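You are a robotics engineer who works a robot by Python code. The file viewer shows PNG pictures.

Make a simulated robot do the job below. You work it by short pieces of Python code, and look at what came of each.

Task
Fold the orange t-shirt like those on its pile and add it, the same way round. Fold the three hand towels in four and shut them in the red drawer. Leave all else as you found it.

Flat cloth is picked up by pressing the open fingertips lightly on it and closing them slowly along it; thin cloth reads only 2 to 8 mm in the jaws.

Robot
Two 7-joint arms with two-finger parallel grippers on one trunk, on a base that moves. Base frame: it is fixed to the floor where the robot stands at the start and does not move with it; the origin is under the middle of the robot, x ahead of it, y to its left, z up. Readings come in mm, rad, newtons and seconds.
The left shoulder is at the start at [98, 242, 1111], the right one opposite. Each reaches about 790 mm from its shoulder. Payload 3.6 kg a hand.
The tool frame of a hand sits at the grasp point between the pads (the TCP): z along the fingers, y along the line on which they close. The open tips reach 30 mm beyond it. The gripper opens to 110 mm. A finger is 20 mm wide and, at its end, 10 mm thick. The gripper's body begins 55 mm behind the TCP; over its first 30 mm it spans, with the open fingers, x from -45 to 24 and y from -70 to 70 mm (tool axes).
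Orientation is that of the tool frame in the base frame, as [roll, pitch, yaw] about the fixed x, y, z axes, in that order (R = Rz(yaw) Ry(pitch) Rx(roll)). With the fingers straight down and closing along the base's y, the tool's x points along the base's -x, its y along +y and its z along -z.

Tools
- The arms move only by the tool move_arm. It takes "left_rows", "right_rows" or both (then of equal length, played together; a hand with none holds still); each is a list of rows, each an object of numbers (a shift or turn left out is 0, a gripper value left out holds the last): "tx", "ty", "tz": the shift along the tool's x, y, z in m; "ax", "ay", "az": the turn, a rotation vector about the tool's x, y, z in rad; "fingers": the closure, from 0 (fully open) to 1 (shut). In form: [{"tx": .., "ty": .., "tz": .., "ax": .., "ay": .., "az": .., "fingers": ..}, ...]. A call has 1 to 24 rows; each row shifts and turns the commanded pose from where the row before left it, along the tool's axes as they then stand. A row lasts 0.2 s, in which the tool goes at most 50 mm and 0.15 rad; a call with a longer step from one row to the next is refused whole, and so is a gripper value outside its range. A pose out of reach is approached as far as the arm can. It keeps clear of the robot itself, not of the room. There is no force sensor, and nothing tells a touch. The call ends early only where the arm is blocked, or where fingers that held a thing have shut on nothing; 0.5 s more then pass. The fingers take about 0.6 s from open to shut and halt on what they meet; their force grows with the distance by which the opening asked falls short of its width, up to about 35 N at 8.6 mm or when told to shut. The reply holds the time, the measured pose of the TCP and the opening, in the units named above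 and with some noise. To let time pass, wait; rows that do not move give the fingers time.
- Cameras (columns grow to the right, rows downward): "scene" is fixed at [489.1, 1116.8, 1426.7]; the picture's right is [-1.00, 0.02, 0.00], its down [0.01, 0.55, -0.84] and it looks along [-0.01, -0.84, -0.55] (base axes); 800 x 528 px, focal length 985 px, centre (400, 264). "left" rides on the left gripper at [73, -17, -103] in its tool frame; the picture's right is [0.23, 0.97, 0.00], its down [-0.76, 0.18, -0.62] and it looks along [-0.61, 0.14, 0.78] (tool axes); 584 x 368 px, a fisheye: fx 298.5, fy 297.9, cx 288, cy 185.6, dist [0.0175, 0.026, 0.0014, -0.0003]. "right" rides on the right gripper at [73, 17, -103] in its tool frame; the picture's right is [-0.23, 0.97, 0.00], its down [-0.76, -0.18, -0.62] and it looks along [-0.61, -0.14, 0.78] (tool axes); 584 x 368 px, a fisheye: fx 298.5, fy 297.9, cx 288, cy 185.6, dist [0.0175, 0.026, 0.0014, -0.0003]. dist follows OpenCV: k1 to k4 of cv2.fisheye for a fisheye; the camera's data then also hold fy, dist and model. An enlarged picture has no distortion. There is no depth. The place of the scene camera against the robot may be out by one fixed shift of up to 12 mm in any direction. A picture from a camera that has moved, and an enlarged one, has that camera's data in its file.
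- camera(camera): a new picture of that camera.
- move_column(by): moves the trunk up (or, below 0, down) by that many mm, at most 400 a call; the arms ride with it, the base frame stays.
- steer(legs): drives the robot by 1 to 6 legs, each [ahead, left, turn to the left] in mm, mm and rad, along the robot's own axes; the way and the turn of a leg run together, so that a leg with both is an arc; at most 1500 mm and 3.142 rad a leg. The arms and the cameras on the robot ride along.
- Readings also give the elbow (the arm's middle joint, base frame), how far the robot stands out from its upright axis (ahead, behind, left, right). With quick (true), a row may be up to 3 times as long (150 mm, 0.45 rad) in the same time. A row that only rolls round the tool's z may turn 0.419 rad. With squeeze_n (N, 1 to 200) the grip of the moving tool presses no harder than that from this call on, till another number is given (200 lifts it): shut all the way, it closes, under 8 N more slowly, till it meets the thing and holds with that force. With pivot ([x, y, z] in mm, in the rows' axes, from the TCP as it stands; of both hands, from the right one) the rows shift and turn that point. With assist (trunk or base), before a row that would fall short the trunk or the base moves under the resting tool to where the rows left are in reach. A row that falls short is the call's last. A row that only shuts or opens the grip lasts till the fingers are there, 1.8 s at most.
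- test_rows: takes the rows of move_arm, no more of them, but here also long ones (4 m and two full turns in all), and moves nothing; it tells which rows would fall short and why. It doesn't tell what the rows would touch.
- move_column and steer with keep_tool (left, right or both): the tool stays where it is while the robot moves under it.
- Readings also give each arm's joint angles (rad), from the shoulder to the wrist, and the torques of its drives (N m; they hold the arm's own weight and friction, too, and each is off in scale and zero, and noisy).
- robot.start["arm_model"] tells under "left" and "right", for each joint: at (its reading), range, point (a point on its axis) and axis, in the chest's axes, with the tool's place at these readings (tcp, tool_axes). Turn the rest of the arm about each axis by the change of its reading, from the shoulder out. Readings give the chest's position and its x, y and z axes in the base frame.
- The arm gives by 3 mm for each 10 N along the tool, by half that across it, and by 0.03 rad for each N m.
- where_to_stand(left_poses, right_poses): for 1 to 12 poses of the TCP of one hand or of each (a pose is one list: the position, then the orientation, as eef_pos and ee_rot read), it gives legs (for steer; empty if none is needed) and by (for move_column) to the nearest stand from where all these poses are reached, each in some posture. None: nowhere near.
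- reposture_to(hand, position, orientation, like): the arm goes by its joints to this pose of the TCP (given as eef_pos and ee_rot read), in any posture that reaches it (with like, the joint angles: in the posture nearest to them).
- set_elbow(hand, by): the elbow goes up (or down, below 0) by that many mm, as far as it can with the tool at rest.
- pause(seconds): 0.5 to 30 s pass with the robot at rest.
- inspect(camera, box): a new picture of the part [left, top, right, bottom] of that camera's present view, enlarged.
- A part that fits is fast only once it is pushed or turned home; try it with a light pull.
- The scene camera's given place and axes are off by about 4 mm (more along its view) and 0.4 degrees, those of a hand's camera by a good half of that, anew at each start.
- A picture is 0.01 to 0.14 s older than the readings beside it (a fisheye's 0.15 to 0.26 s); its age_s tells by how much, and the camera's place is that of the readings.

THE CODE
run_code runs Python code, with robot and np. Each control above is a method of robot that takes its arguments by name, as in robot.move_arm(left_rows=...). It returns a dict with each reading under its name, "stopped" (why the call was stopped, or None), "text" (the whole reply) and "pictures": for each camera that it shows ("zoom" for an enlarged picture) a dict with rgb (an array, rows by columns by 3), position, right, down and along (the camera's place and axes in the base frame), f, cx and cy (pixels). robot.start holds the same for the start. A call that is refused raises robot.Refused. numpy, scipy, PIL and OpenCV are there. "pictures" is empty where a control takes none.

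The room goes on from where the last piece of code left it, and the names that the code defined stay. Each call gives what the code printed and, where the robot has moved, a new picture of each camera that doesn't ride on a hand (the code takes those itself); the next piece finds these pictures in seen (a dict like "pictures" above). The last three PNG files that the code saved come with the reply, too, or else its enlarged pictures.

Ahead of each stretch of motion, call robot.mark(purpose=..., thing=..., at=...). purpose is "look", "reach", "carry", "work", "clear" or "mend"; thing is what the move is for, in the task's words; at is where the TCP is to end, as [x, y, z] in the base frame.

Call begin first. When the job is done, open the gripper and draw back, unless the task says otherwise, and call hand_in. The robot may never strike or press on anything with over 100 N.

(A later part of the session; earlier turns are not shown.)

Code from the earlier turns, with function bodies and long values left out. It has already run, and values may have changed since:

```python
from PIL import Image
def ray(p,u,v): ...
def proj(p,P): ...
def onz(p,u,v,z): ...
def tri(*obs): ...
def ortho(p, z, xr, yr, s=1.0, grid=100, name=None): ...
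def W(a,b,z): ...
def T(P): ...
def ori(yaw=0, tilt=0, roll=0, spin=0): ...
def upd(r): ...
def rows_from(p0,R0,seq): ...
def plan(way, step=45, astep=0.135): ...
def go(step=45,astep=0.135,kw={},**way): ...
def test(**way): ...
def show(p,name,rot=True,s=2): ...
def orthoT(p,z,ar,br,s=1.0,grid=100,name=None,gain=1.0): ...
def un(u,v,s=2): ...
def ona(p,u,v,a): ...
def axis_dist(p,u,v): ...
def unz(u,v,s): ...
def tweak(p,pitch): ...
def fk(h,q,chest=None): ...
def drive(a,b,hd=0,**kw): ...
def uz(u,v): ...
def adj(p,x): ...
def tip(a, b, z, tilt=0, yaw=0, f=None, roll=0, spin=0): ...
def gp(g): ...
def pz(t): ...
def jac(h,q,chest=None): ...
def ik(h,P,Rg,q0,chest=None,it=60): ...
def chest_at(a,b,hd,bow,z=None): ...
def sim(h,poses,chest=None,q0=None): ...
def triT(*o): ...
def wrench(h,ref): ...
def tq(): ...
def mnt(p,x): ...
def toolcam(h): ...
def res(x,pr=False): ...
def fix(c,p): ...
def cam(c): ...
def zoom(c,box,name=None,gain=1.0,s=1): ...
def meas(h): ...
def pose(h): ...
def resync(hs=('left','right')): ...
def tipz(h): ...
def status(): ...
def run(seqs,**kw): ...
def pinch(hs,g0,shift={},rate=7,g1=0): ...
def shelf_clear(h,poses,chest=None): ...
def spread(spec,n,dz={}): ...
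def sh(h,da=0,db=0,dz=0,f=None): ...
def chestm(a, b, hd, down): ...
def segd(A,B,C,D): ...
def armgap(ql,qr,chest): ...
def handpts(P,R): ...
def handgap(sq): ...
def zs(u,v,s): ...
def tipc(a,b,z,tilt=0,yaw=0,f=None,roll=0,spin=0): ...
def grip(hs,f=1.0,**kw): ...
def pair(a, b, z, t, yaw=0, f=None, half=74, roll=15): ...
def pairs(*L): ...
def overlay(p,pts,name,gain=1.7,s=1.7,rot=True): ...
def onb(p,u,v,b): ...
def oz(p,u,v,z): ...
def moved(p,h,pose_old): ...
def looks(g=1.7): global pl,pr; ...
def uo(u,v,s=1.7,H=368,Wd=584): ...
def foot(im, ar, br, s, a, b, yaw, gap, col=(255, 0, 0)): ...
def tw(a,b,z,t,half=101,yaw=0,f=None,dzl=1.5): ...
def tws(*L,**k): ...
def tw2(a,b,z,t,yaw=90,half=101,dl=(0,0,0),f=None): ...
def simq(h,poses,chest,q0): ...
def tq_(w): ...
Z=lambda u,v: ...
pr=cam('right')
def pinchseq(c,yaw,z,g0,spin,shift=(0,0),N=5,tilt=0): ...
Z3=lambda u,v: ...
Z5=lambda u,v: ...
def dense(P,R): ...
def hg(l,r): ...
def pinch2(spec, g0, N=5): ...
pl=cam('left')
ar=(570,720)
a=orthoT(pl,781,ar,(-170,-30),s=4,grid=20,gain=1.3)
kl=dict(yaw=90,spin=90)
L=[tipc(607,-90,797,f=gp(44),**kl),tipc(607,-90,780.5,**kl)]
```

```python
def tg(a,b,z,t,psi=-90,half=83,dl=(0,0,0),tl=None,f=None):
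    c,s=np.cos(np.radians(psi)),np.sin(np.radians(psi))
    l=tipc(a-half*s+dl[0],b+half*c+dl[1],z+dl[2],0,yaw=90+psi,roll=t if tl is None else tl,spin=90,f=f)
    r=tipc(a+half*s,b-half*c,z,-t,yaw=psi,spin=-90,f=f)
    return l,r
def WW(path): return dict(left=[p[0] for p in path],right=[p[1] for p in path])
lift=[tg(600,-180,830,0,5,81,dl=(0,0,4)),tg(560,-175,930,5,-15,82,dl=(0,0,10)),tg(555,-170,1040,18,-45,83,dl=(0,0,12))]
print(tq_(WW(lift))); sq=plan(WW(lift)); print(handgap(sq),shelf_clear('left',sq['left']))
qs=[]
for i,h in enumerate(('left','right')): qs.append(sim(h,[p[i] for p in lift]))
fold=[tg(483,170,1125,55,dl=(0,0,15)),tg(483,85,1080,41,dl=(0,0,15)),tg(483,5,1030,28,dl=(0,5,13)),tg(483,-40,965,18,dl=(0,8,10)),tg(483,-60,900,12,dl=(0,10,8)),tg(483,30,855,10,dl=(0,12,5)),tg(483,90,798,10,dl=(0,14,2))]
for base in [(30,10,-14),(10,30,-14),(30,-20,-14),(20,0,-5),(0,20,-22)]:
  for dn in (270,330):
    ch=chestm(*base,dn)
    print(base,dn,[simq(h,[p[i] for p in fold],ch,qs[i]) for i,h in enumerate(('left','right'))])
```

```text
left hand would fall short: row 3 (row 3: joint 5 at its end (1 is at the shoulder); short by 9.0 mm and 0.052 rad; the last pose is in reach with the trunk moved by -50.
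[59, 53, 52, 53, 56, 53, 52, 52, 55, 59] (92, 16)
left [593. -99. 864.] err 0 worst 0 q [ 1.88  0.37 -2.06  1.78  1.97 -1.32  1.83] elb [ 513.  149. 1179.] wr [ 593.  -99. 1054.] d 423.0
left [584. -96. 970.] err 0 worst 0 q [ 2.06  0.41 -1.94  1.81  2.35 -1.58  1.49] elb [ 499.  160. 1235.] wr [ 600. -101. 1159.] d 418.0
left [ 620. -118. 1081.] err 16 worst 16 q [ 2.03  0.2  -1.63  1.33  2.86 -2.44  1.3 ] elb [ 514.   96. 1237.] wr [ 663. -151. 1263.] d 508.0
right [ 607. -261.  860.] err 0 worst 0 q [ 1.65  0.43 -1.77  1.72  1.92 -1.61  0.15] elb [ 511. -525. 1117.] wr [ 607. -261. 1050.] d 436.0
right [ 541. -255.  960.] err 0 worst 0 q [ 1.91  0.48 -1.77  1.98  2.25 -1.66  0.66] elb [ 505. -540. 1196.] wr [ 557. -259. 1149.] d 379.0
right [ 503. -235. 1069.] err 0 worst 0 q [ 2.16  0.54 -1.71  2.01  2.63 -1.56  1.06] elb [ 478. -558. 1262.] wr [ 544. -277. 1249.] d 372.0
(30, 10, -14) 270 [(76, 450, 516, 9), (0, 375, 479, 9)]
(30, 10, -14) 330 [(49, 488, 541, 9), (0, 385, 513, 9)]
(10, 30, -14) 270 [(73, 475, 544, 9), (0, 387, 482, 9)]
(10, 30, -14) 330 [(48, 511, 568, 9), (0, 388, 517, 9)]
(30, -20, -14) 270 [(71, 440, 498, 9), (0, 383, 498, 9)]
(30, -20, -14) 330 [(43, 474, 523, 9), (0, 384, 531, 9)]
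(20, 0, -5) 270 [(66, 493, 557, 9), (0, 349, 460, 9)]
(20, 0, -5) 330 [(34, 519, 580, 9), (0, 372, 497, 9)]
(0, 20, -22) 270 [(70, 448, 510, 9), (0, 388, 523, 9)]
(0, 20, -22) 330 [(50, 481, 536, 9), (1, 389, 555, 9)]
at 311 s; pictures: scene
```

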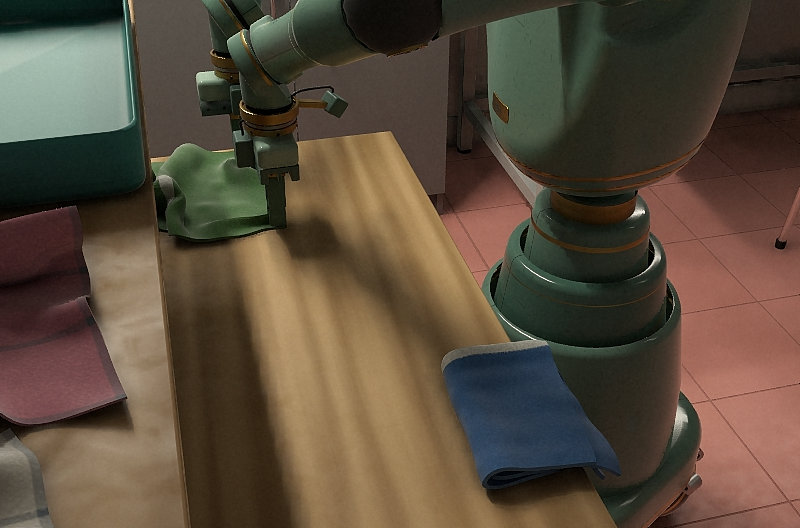

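```python
def tg(a,b,z,t,psi=-90,half=83,dl=(0,0,0),tl=0,la=0,f=None):
    # tl: left hand lean to the leading side; la: left hand lean along its closing line (outwards)
    c,s=np.cos(np.radians(psi)),np.sin(np.radians(psi))
    l=tipc(a-half*s+dl[0],b+half*c+dl[1],z+dl[2],la,yaw=90+psi,roll=tl,spin=90,f=f)
    r=tipc(a+half*s,b-half*c,z,-t,yaw=psi,spin=-90,f=f)
    return l,r
lift=[tg(600,-180,830,0,5,81,dl=(0,0,4)),tg(560,-175,930,0,-15,82,dl=(0,0,10)),tg(560,-170,1020,5,-50,83,dl=(0,0,12),la=12)]
print(tq_(WW(lift))); sq=plan(WW(lift)); print(handgap(sq),shelf_clear('left',sq['left']))
qs=[sim(h,[p[i] for p in lift]) for i,h in enumerate(('left','right'))]
fold=[tg(483,170,1125,40,dl=(0,0,15),la=28,tl=12),tg(483,85,1080,30,dl=(0,0,15),la=22,tl=8),tg(483,5,1030,20,dl=(0,5,13),la=14,tl=4),tg(483,-40,965,14,dl=(0,8,10),la=8),tg(483,-60,900,10,dl=(0,10,8),la=4),tg(483,30,855,10,dl=(0,12,5)),tg(483,90,798,10,dl=(0,14,2))]
for base in [(30,10,-14),(10,30,-14),(30,-20,-14),(20,0,-5),(0,20,-22)]:
  for dn in (270,330):
    ch=chestm(*base,dn)
    print(base,dn,[simq(h,[p[i] for p in fold],ch,qs[i]) for i,h in enumerate(('left','right'))])
ch=chestm(20,10,-14,270)
for p in fold[:2]+fold[-1:]:
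    q=[sim(h,[p[i]],ch,qs[i]) for i,h in enumerate(('left','right'))]; print(armgap(*q,ch),hg(*p))
```

```text
every row is in reach
[59, 53, 52, 53, 55, 50, 46, 44, 43, 45] (136, 0)
left [593. -99. 864.] err 0 worst 0 q [ 1.88  0.37 -2.06  1.78  1.97 -1.32  1.83] elb [ 513.  149. 1179.] wr [ 593.  -99. 1054.] d 423.0
left [581. -96. 970.] err 0 worst 0 q [ 2.07  0.44 -1.94  1.89  2.23 -1.52  1.54] elb [ 495.  169. 1238.] wr [ 581.  -96. 1160.] d 399.0
left [ 619. -121. 1061.] err 0 worst 0 q [ 2.19  0.3  -1.81  1.71  2.37 -1.84  1.05] elb [ 494.  126. 1278.] wr [ 589. -146. 1247.] d 437.0
right [ 607. -261.  860.] err 0 worst 0 q [ 1.65  0.43 -1.77  1.72  1.92 -1.61  0.15] elb [ 511. -525. 1117.] wr [ 607. -261. 1050.] d 436.0
right [ 539. -254.  960.] err 0 worst 0 q [ 1.94  0.46 -1.79  2.04  2.16 -1.65  0.74] elb [ 505. -537. 1202.] wr [ 539. -254. 1150.] d 364.0
right [ 498. -225. 1050.] err 0 worst 0 q [ 2.23  0.42 -1.77  2.07  2.48 -1.55  1.32] elb [ 483. -523. 1286.] wr [ 509. -238. 1239.] d 357.0
(30, 10, -14) 270 [(0, 360, 472, 9), (0, 379, 479, 9)]
(30, 10, -14) 330 [(0, 356, 501, 9), (0, 380, 513, 9)]
(10, 30, -14) 270 [(0, 382, 500, 9), (0, 381, 482, 9)]
(10, 30, -14) 330 [(0, 381, 528, 9), (0, 382, 517, 9)]
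(30, -20, -14) 270 [(0, 352, 455, 9), (0, 377, 498, 9)]
(30, -20, -14) 330 [(0, 349, 485, 9), (0, 378, 531, 9)]
(20, 0, -5) 270 [(0, 400, 514, 9), (0, 354, 460, 9)]
(20, 0, -5) 330 [(0, 400, 542, 9), (0, 378, 497, 9)]
(0, 20, -22) 270 [(0, 358, 467, 9), (0, 381, 523, 9)]
(0, 20, -22) 330 [(0, 354, 497, 9), (1, 382, 555, 9)]
left [ 552.  164. 1166.] err 0 worst 0 q [ 2.42  0.88 -1.78  2.02  2.35 -2.21  0.55] elb [ 383.  398. 1286.] wr [ 465.  124. 1330.] d 368.0
right [ 400.  151. 1148.] err 0 worst 0 q [ 2.19 -0.11 -1.56  1.54  2.43 -1.01  1.62] elb [ 325. -251. 1286.] wr [ 400.   29. 1294.] d 472.0
[[121, 117], [121, 116]] 6
left [ 555.   81. 1123.] err 0 worst 0 q [ 2.26  0.68 -1.74  1.91  2.3  -2.07  0.58] elb [ 422.  337. 1279.] wr [ 484.   54. 1297.] d 395.0
right [ 400.   70. 1106.] err 0 worst 0 q [ 2.19  0.06 -1.64  1.72  2.43 -1.12  1.64] elb [ 318. -302. 1287.] wr [ 400.  -25. 1271.] d 437.0
[[119, 118], [119, 118]] 12
left [566. 104. 830.] err 0 worst 0 q [ 1.56  0.75 -1.74  1.67  1.85 -1.54  0.08] elb [ 440.  351. 1104.] wr [ 566.  104. 1020.] d 446.0
right [400.  85. 828.] err 0 worst 0 q [ 1.74 -0.29 -2.03  1.46  1.93 -1.1   1.79] elb [ 351. -205. 1140.] wr [ 400.   52. 1015.] d 486.0
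[[172, 172], [174, 169]] 53
at 311 s; pictures: scene
```

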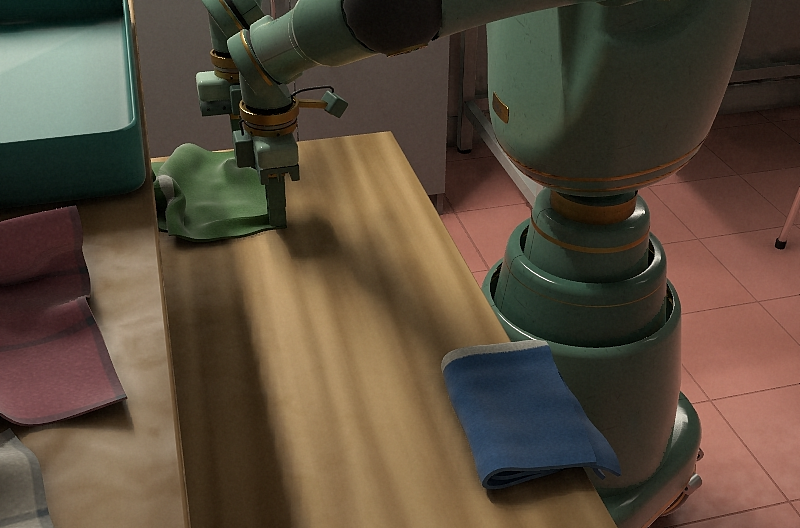

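```python
def tg(a,b,z,t,psi=-90,half=83,dl=(0,0,0),tl=0,la=0,f=None):
    c,s=np.cos(np.radians(psi)),np.sin(np.radians(psi))
    l=tipc(a-half*s+dl[0],b+half*c+dl[1],z+dl[2],la,yaw=90+psi,roll=tl,spin=90,f=f)
    r=tipc(a+half*s,b-half*c,z,-t,yaw=psi,roll=la,spin=-90,f=f)
    return l,r
fold=[tg(483,170,1125,32,dl=(0,0,15),la=22,tl=10),tg(483,85,1080,26,dl=(0,0,15),la=18,tl=8),tg(483,5,1030,20,dl=(0,5,13),la=12,tl=4),tg(483,-40,965,14,dl=(0,8,10),la=8),tg(483,-60,900,10,dl=(0,10,8),la=4),tg(483,30,855,10,dl=(0,12,5)),tg(483,90,798,10,dl=(0,14,2))]
lift=[tg(600,-180,830,0,5,81,dl=(0,0,4)),tg(560,-175,930,0,-15,82,dl=(0,0,10)),tg(575,-120,1030,10,-55,83,dl=(0,0,12),la=14)]
t=tq_(WW(lift)); sq=plan(WW(lift)); print(t,handgap(sq),shelf_clear('left',sq['left']))
qs=[sim(h,[p[i] for p in lift]) for i,h in enumerate(('left','right'))]
for base in [(10,10,-14),(0,20,-10)]:
    ch=chestm(*base,270); print(base,[simq(h,[p[i] for p in fold],ch,qs[i]) for i,h in enumerate(('left','right'))],[hg(*p) for p in fold])
if 'every row' in t:
    robot.mark(purpose='carry',thing='green hand towel',at=W(566,170,1140).tolist())
    go(**WW(lift),step=[25,38,42]); status(); looks(1.4)
```

```text
every row is in reach [59, 53, 52, 53, 55, 53, 52, 53, 55, 54, 55] (117, 0)
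left [593. -99. 864.] err 0 worst 0 q [ 1.88  0.37 -2.06  1.78  1.97 -1.32  1.83] elb [ 513.  149. 1179.] wr [ 593.  -99. 1054.] d 423.0
left [581. -96. 970.] err 0 worst 0 q [ 2.07  0.44 -1.94  1.89  2.23 -1.52  1.54] elb [ 495.  169. 1238.] wr [ 581.  -96. 1160.] d 399.0
left [ 637.  -77. 1071.] err 0 worst 0 q [ 2.19  0.42 -1.8   1.75  2.32 -1.87  0.91] elb [ 485.  162. 1274.] wr [ 599. -103. 1255.] d 430.0
right [ 607. -261.  860.] err 0 worst 0 q [ 1.65  0.43 -1.77  1.72  1.92 -1.61  0.15] elb [ 511. -525. 1117.] wr [ 607. -261. 1050.] d 436.0
right [ 539. -254.  960.] err 0 worst 0 q [ 1.94  0.46 -1.79  2.04  2.16 -1.65  0.74] elb [ 505. -537. 1202.] wr [ 539. -254. 1150.] d 364.0
right [ 504. -176. 1059.] err 0 worst 0 q [ 2.18  0.39 -1.69  2.13  2.18 -1.35  1.52] elb [ 490. -516. 1275.] wr [ 485. -228. 1240.] d 343.0
(10, 10, -14) [(0, 396, 488, 9), (0, 358, 493, 9)] [41, 46, 50, 51, 53, 53, 53]
(0, 20, -10) [(0, 421, 520, 9), (0, 360, 480, 9)] [41, 46, 50, 51, 53, 53, 53]
left tip [ 642.9  -72.1 1041.4] lag [ 0.1  0.1 -0.5] z [ 0.19  0.15 -0.97] gap 4.3 elb [ 484.  160. 1278.] wr [ 600. -104. 1256.] q [ 2.2   0.42 -1.82  1.75  2.33 -1.86  0.9 ]
right tip [ 506.3 -167.6 1027. ] lag [-0.6 -0.  -0.7] z [ 0.1   0.28 -0.96] gap 3.8 elb [ 490. -516. 1278.] wr [ 484. -229. 1240.] q [ 2.19  0.39 -1.7   2.13  2.17 -1.34  1.52]
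base [ 135. -185.] 0.003 chest [ 197. -182. 1157.] bow 10.1 trunk [-270.0, 493.0] t 313.8 stopped None
at 314 s; pictures: scene, l.png, r.png
```

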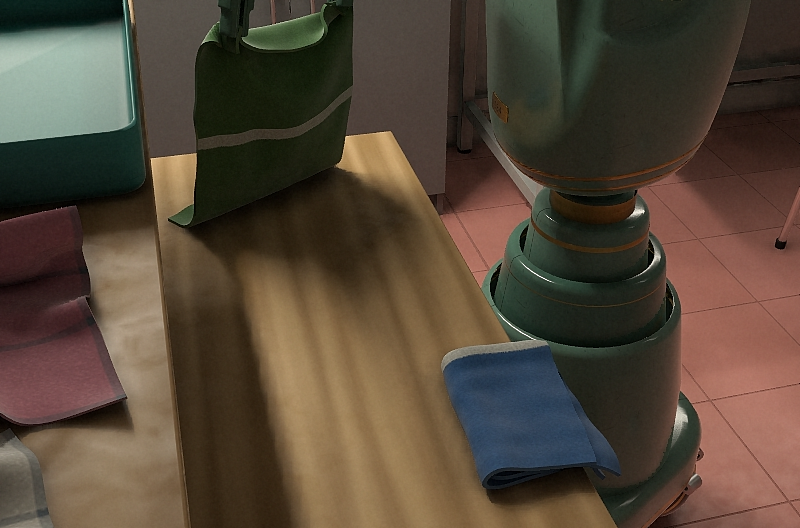

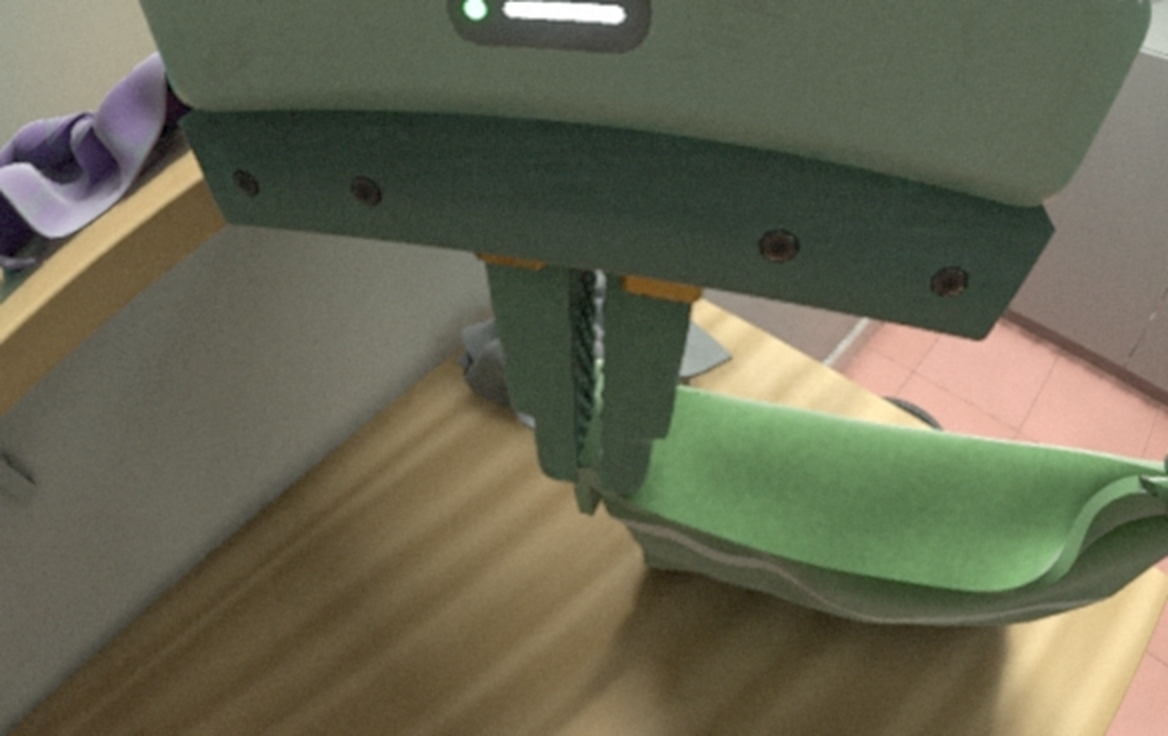

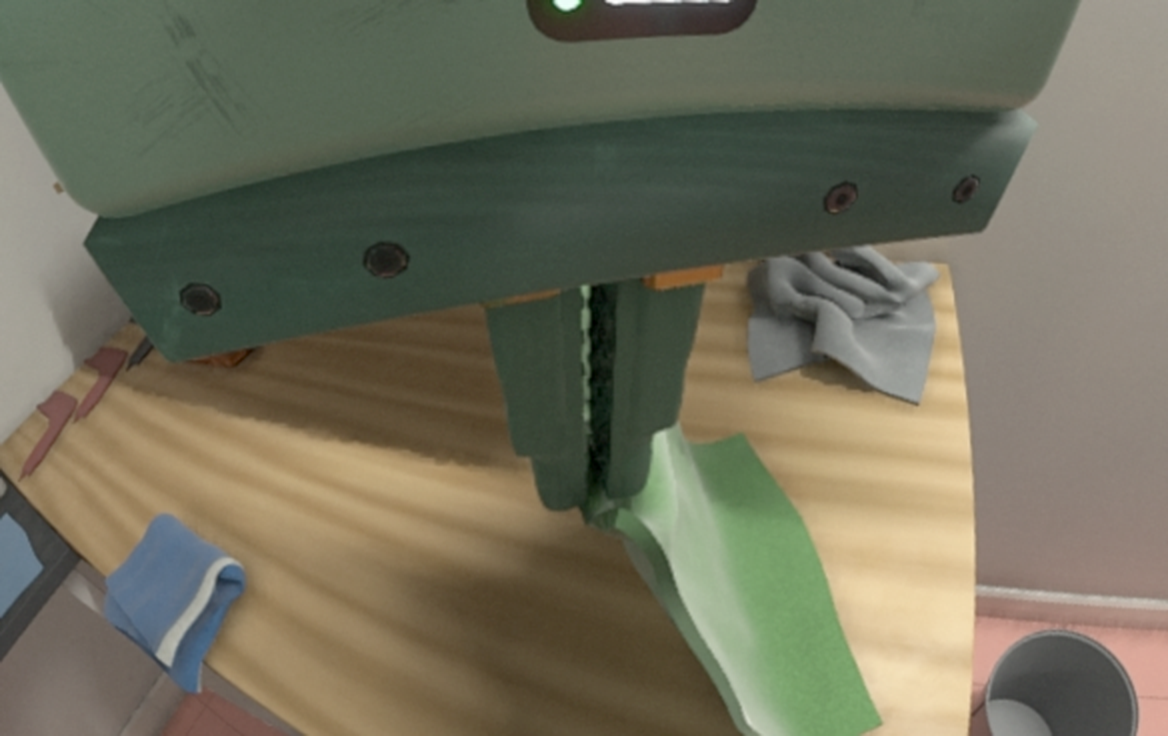

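```python
print('grey corners',oz(pr,*un(755,380),781),oz(pr,*un(918,403),781))
zg=zoom('right',[90,140,230,260],'zg.png',gain=1.5,s=1.5)
drive(10,10,-14); resync()
hang=[tg(478,60,1095,24,-80,85,dl=(0,0,14),la=19,tl=6),tg(485,168,1128,32,half=86,dl=(0,0,15),la=22,tl=10)]
t=tq_(WW(hang)); print(t)
if 'every row' in t:
    go(**WW(hang),step=[45,36]); status(); looks(1.4); ps=cam('scene')
```

```text
grey corners [ 803. -143.  781.] [ 792. -285.  781.]
every row is in reach
left tip [ 571.   168.2 1141.1] lag [ 0.1  0.2 -0.3] z [ 0.37  0.18 -0.91] gap 4.3 elb [ 379.  391. 1288.] wr [ 490.  130. 1344.] q [ 2.41  0.86 -1.79  1.88  2.42 -2.2   0.43]
right tip [ 399.8  167.1 1124.3] lag [ 0.7 -0.9 -0.5] z [ 0.38  0.49 -0.79] gap 3.8 elb [ 285. -226. 1337.] wr [ 316.   59. 1301.] q [ 2.4  -0.16 -1.59  1.7   1.98 -1.03  2.15]
base [14. 11.] -0.247 chest [  72.   -4. 1157.] bow 10.1 trunk [-270.0, 493.0] t 319.3 stopped None
at 321 s; pictures: scene, zg.png, l.png, r.png
```

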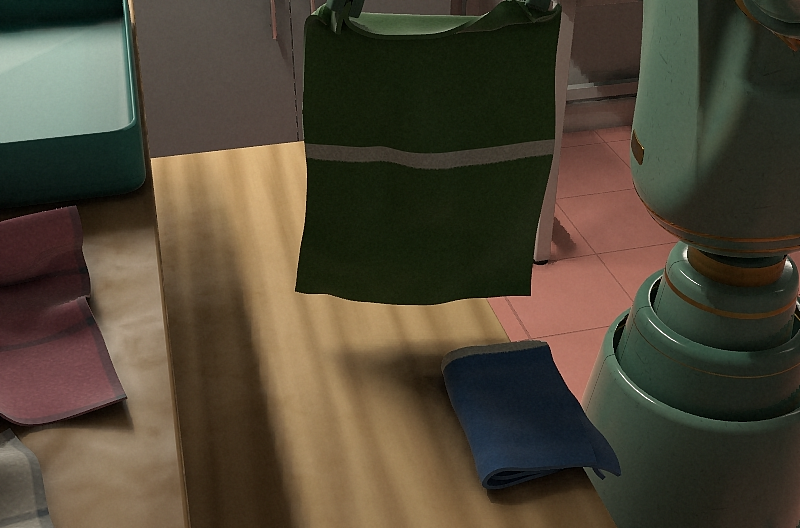

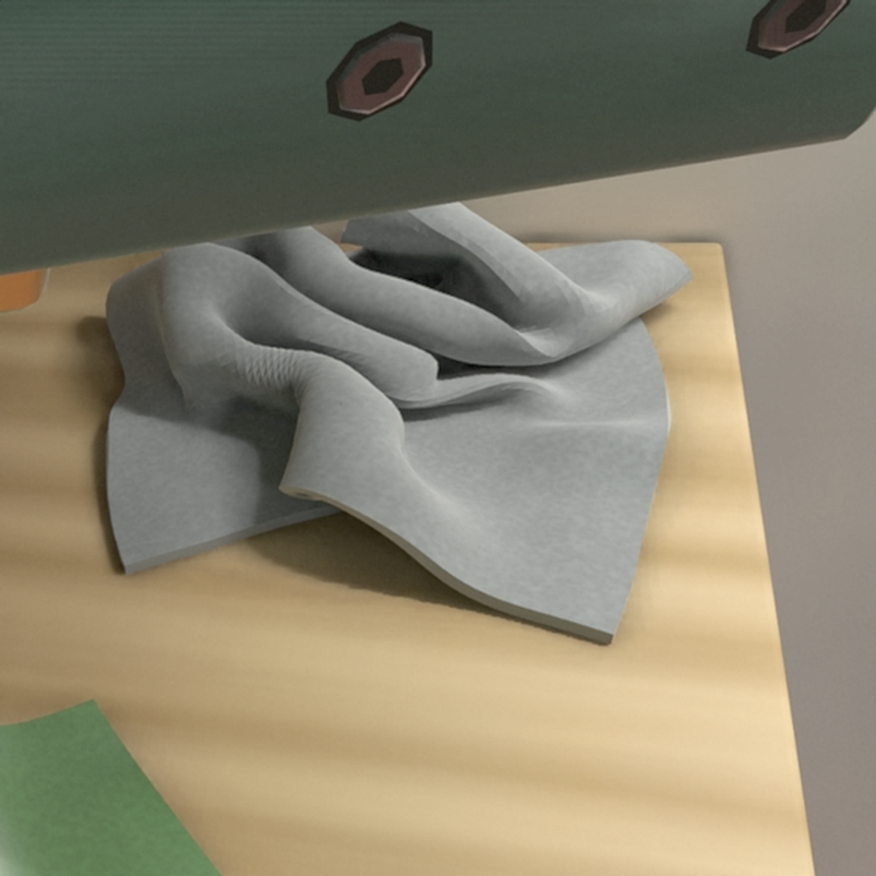

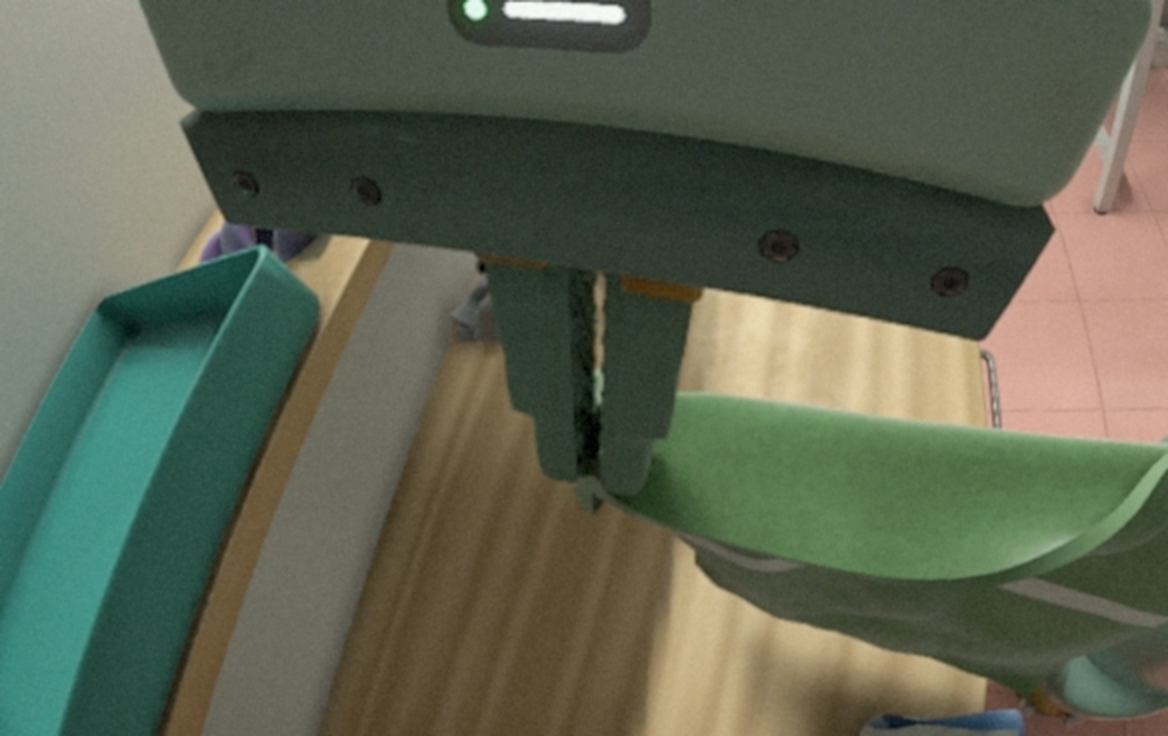

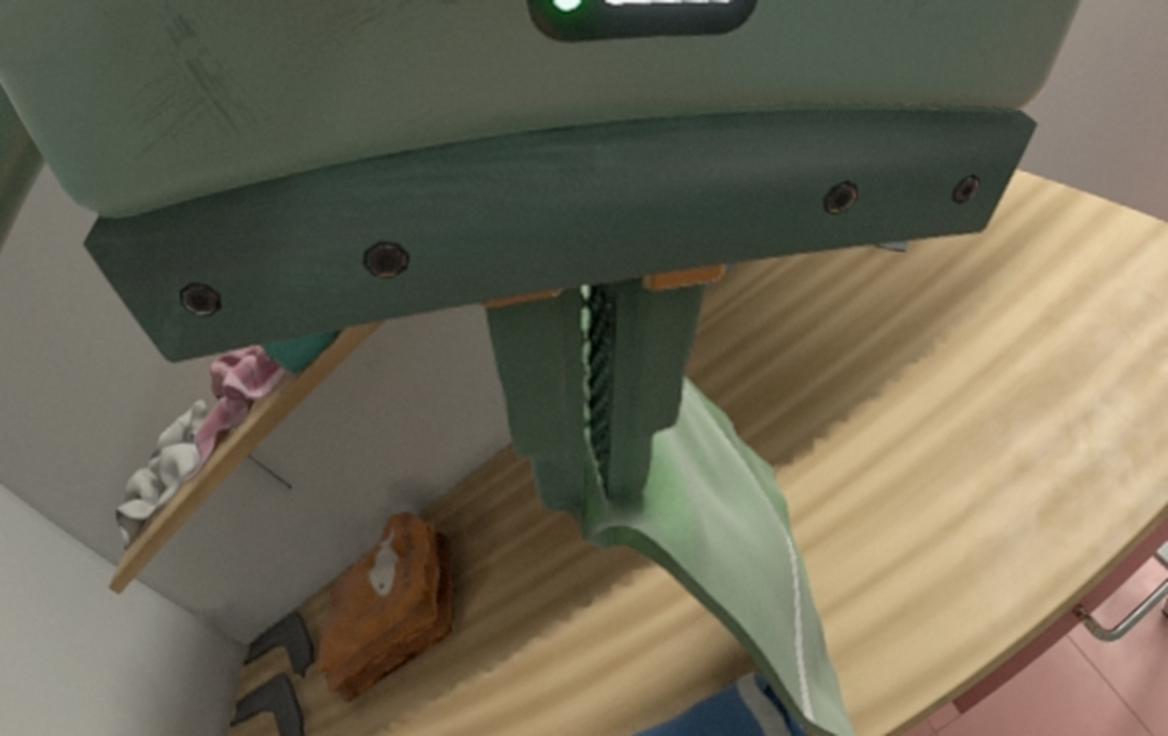

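```python
import inspect as _i
status()
ps=cam('scene'); Image.fromarray(ps['rgb']).resize((1600,1056),Image.LANCZOS).save('s.png')
looks()
path=[tg(483,85,1080,26,half=85,dl=(0,0,15),la=18,tl=8), tg(483,5,1030,20,half=85,dl=(0,5,13),la=12,tl=4), tg(483,-40,965,14,half=85,dl=(0,8,10),la=8), tg(483,-60,900,10,half=85,dl=(0,10,8),la=4)]
print(tq_(WW(path)))
```

```text
left tip [ 571.   168.2 1141.1] lag [ 0.1  0.2 -0.3] z [ 0.37  0.18 -0.91] gap 4.3 elb [ 379.  391. 1288.] wr [ 490.  130. 1344.] q [ 2.41  0.86 -1.79  1.88  2.42 -2.2   0.43]
right tip [ 399.8  167.1 1124.3] lag [ 0.7 -0.9 -0.5] z [ 0.38  0.49 -0.79] gap 3.8 elb [ 285. -226. 1337.] wr [ 316.   59. 1301.] q [ 2.4  -0.16 -1.59  1.7   1.98 -1.03  2.15]
base [14. 11.] -0.247 chest [  72.   -4. 1157.] bow 10.1 trunk [-270.0, 493.0] t 319.3 stopped None
every row is in reach
at 324 s; pictures: scene, s.png, l.png, r.png
```

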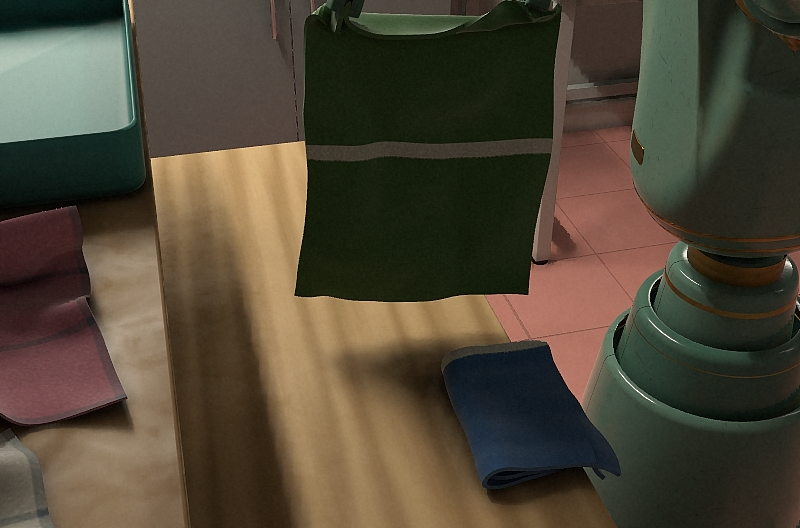

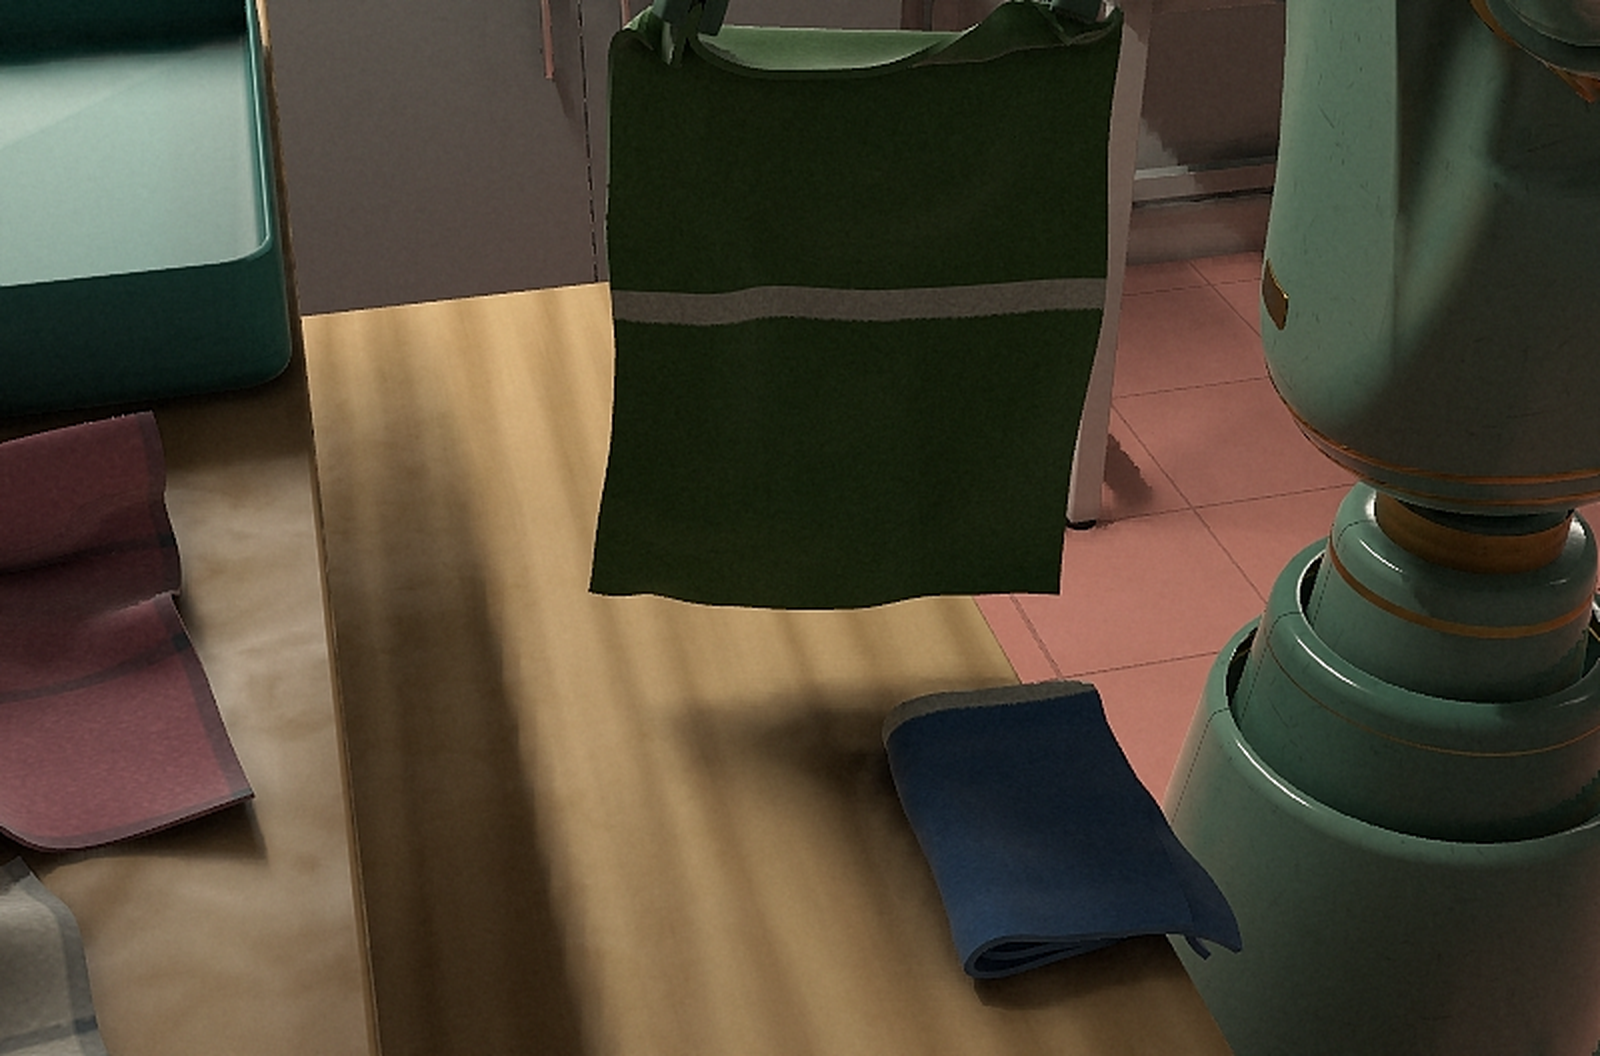

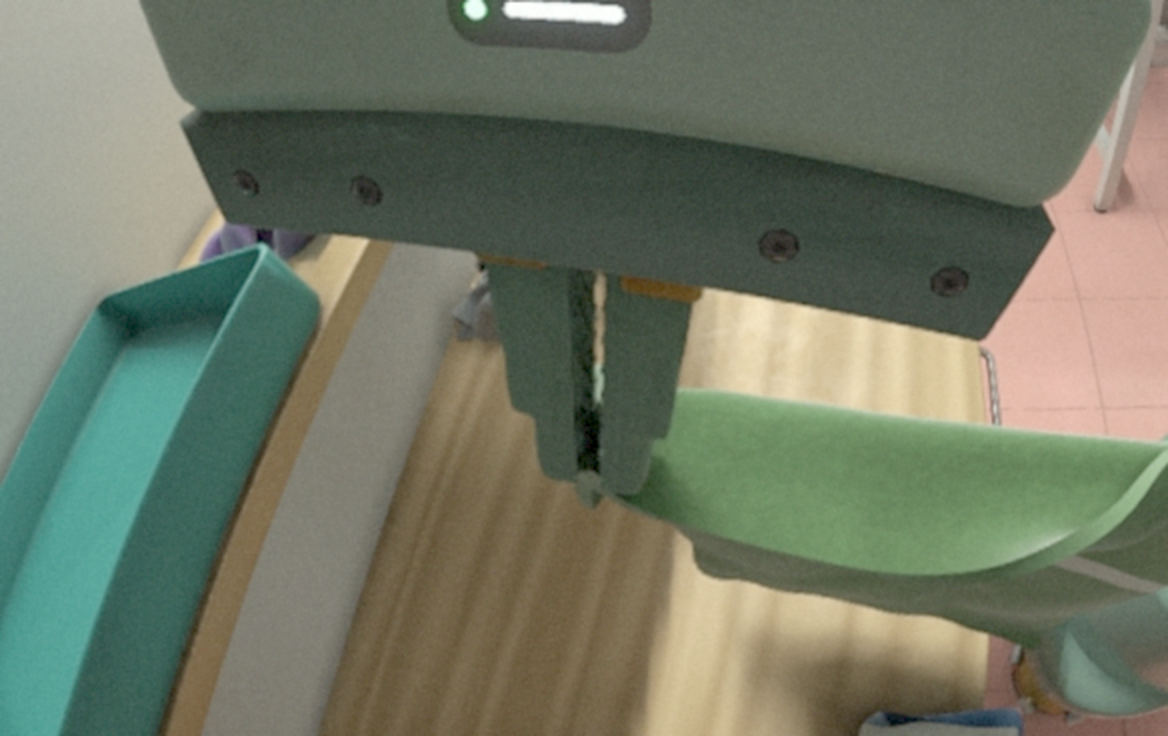

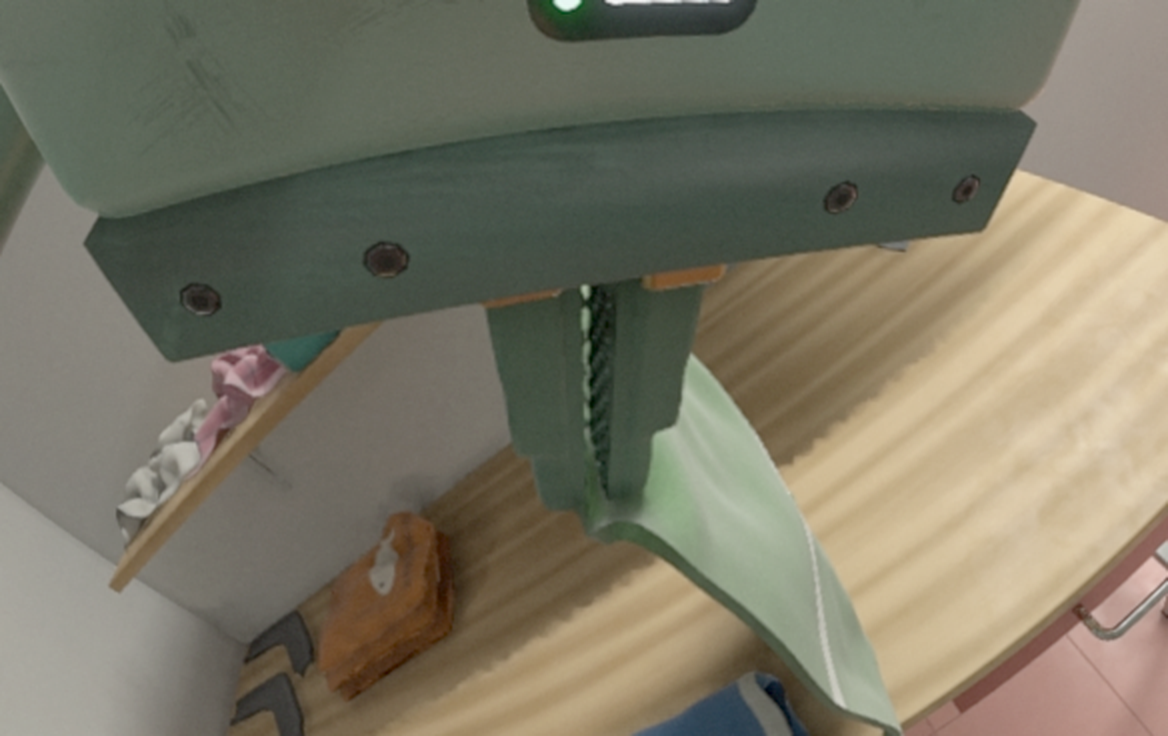

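```python
for b in (120,135,150,168):
    print(b,[onb(ps,u,v,b) for u,v in ((295,296),(529,296),(305,153),(552,146),(305,20),(560,8))])
print(un(700,573), un(897,730))
print(triT((ps,295,296),(pl,*un(700,573))))
print(triT((ps,529,296),(pr,*un(897,730))))
print(triT((ps,552,146),(pr,*un(845,707))))
```

```text
120 [array([623., 120., 821.]), array([355., 120., 773.]), array([603., 120., 987.]), array([345., 120., 963.]), array([ 597.,  120., 1120.]), array([ 350.,  120., 1110.])]
135 [array([625., 135., 831.]), array([362., 135., 785.]), array([606., 135., 995.]), array([352., 135., 971.]), array([ 599.,  135., 1125.]), array([ 357.,  135., 1115.])]
150 [array([626., 150., 842.]), array([368., 150., 796.]), array([ 608.,  150., 1003.]), array([358., 150., 979.]), array([ 601.,  150., 1130.]), array([ 364.,  150., 1121.])]
168 [array([629., 168., 855.]), array([376., 168., 810.]), array([ 611.,  168., 1012.]), array([367., 168., 989.]), array([ 604.,  168., 1137.]), array([ 372.,  168., 1128.])]
(233.25, 80.75) (134.75, 2.25)
(array([627.3, 142.7, 837.8]), [2.0, 2.0])
(array([385.8, 167.8, 815.1]), [9.0, 9.0])
(array([365., 162., 986.]), [1.1, 1.1])
at 324 s; pictures: none, as the robot has not moved
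```

```python
path=[tg(492,160,1114,31,half=85,dl=(0,12,6),la=21,tl=10),tg(495,80,1066,26,half=85,dl=(0,18,5),la=18,tl=8), tg(495,0,1016,20,half=85,dl=(0,18,5),la=12,tl=4), tg(495,-48,958,14,half=85,dl=(0,18,5),la=8), tg(495,-66,903,10,half=85,dl=(0,18,5),la=4)]
t=tq_(WW(path)); print(t)
print([ (round(hg(*p)),) for p in path])
if 'every row' in t:
    robot.mark(purpose='work',thing='green hand towel',at=W(495,-66,930).tolist())
    run(WW(path),quick=True)
    status(); looks()
```

```text
every row is in reach
[(44,), (45,), (51,), (54,), (57,)]
left tip [580.7 -49.2 907.9] lag [ 0.5 -1.2 -0.1] z [ 0.07  0.   -1.  ] gap 4.3 elb [ 463.  221. 1160.] wr [ 564.  -49. 1128.] q [ 1.78  0.32 -1.7   1.4   2.08 -1.72  0.28]
right tip [410.4 -65.6 902.5] lag [0.4 0.3 0.1] z [ 0.07  0.18 -0.98] gap 3.4 elb [ 314. -361. 1224.] wr [ 394. -104. 1120.] q [ 2.01  0.23 -1.96  1.93  1.99 -1.17  1.72]
base [14. 11.] -0.247 chest [  72.   -4. 1157.] bow 10.1 trunk [-270.0, 493.0] t 326.7 stopped None
at 327 s; pictures: scene, l.png, r.png
```

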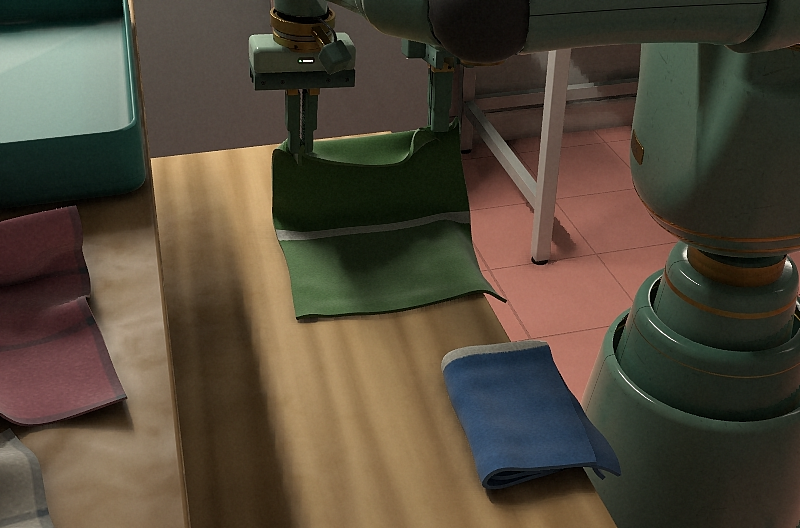

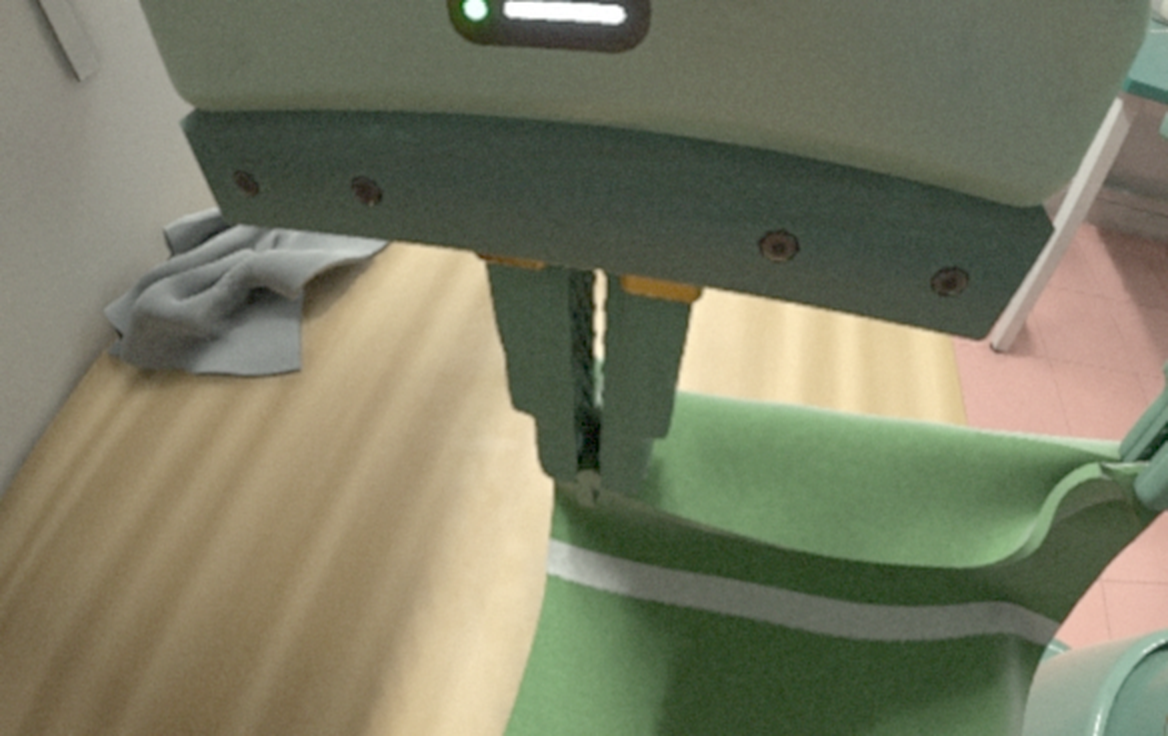

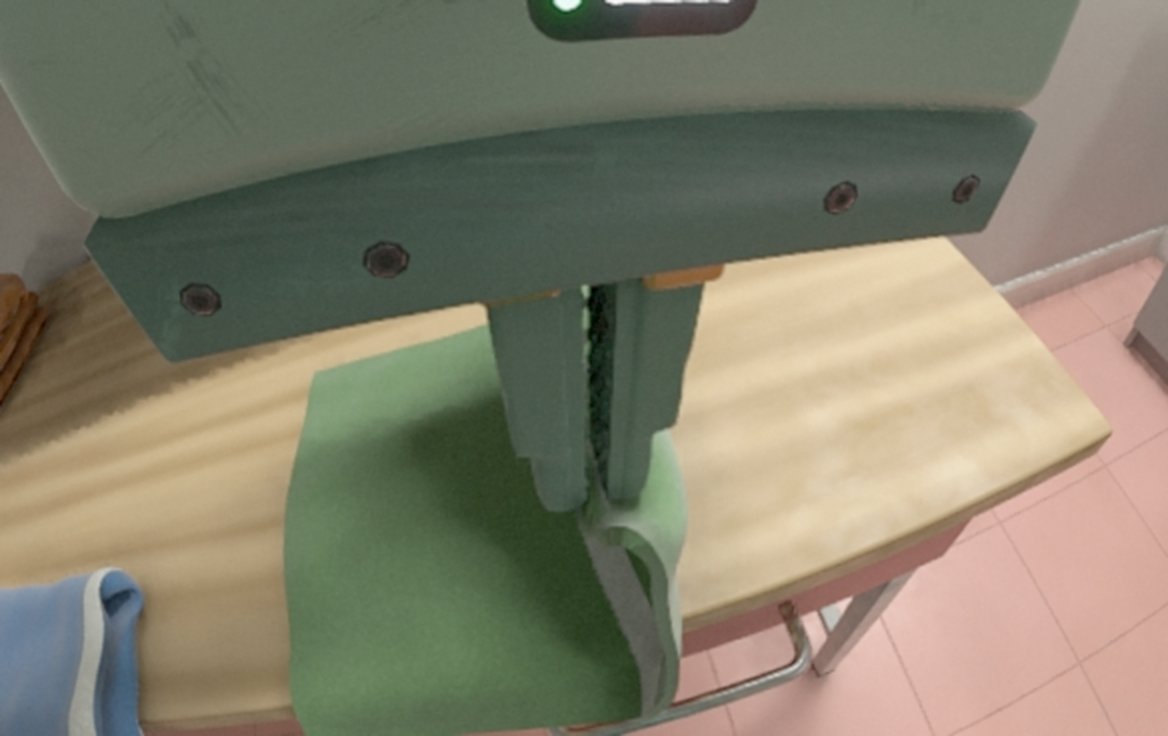

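```python
ps=cam('scene')
z=zoom('scene',[240,110,540,340],'z.png',gain=1.5,s=1)
print('tail far',oz(ps,297,319,781),oz(pr,*un(315,373),781),triT((ps,297,319),(pr,*un(315,373))))
print('tail mid',oz(ps,400,307,781),oz(pr,*un(286,540),781),'edge',oz(ps,486,291,781),oz(pr,*un(296,710),781))
print('near corner',oz(ps,507,301,770))
print('stripe far',oz(ps,279,236,790),oz(ps,279,236,781),triT((ps,279,236),(pl,*un(550,558))))
print('stripe near',oz(ps,470,216,781),triT((ps,470,216),(pl,*un(1057,635))))
orthoT(ps,781,(330,700),(-200,260),s=2,grid=50,name='o.png',gain=1.5);
```

```text
tail far [621. 108. 781.] [617. 104. 781.] (array([620.1, 105.3, 778.9]), [0.3, 0.3])
tail mid [506. 114. 781.] [494. 115. 781.] edge [403. 109. 781.] [398. 107. 781.]
near corner [381. 119. 770.]
stripe far [615. -53. 790.] [613. -68. 781.] (array([614.8, -58.9, 786.6]), [0.5, 0.5])
stripe near [369. -55. 781.] (array([370.5, -51.6, 783.2]), [0.1, 0.1])
at 327 s; pictures: z.png, o.png
```

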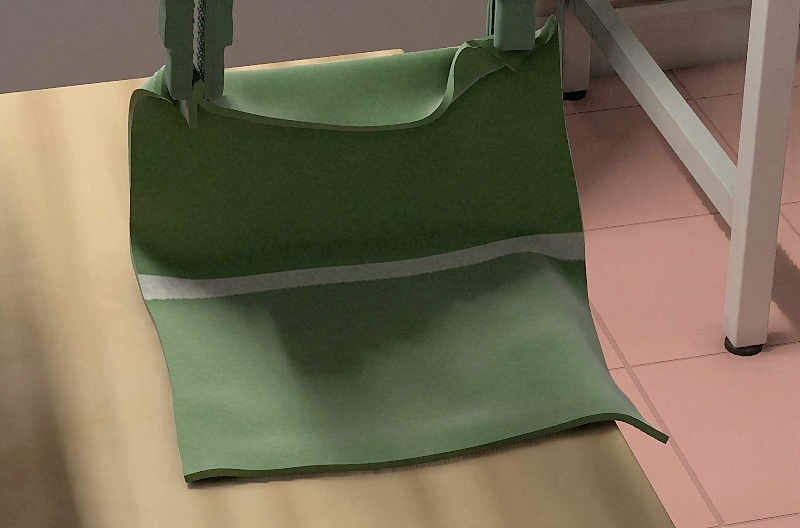

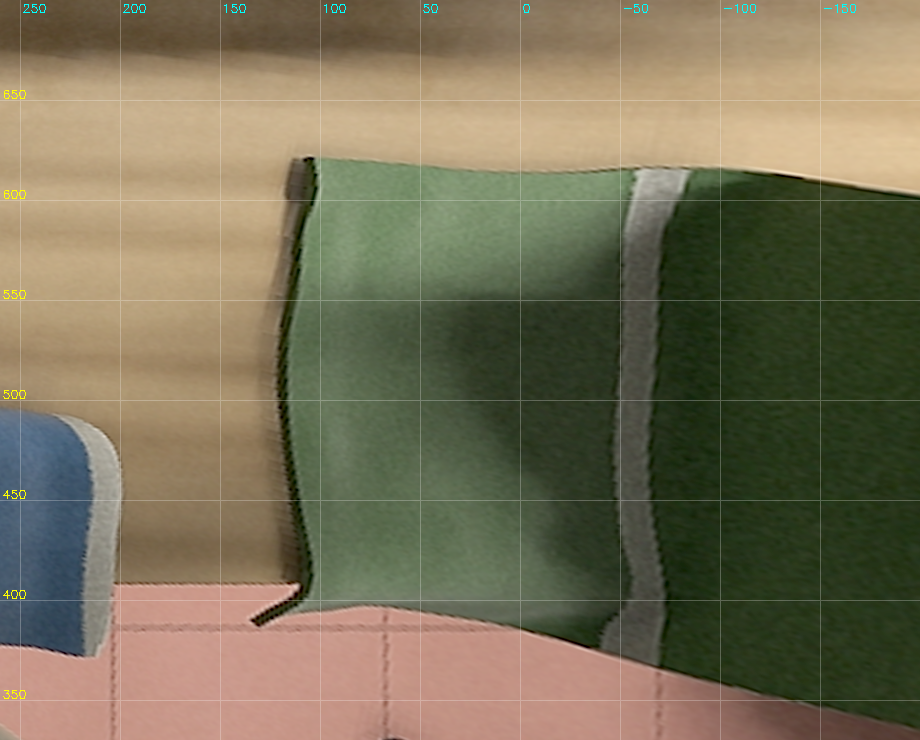

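```python
path=[tg(496,10,872,10,half=85,dl=(0,17,4),la=2),tg(497,58,834,10,half=85,dl=(0,16,3)),tg(497,82,802,10,half=85,dl=(0,15,2))]
w=plan(WW(path),step=32)
t=tq_(w); print(t)
if 'every row' in t:
    robot.mark(purpose='work',thing='green hand towel',at=W(497,82,832).tolist())
    run(w)
    status(); looks()
    ps=cam('scene'); zoom('scene',[240,150,540,360],'z.png',gain=1.5,s=1)
```

```text
every row is in reach
left tip [581.9  95.9 804.1] lag [-0.2 -1.1  0.1] z [ 0.01  0.   -1.  ] gap 4.3 elb [ 438.  336. 1101.] wr [ 580.   95. 1025.] q [ 1.56  0.7  -1.7   1.56  1.88 -1.57  0.03]
right tip [412.2  82.3 802.3] lag [0.2 0.3 0.4] z [ 0.    0.18 -0.98] gap 3.6 elb [ 343. -211. 1136.] wr [ 411.   44. 1020.] q [ 1.73 -0.26 -2.    1.41  1.96 -1.14  1.72]
base [14. 11.] -0.247 chest [  72.   -5. 1157.] bow 10.1 trunk [-270.0, 493.0] t 328.7 stopped None
at 329 s; pictures: scene, l.png, r.png, z.png
```

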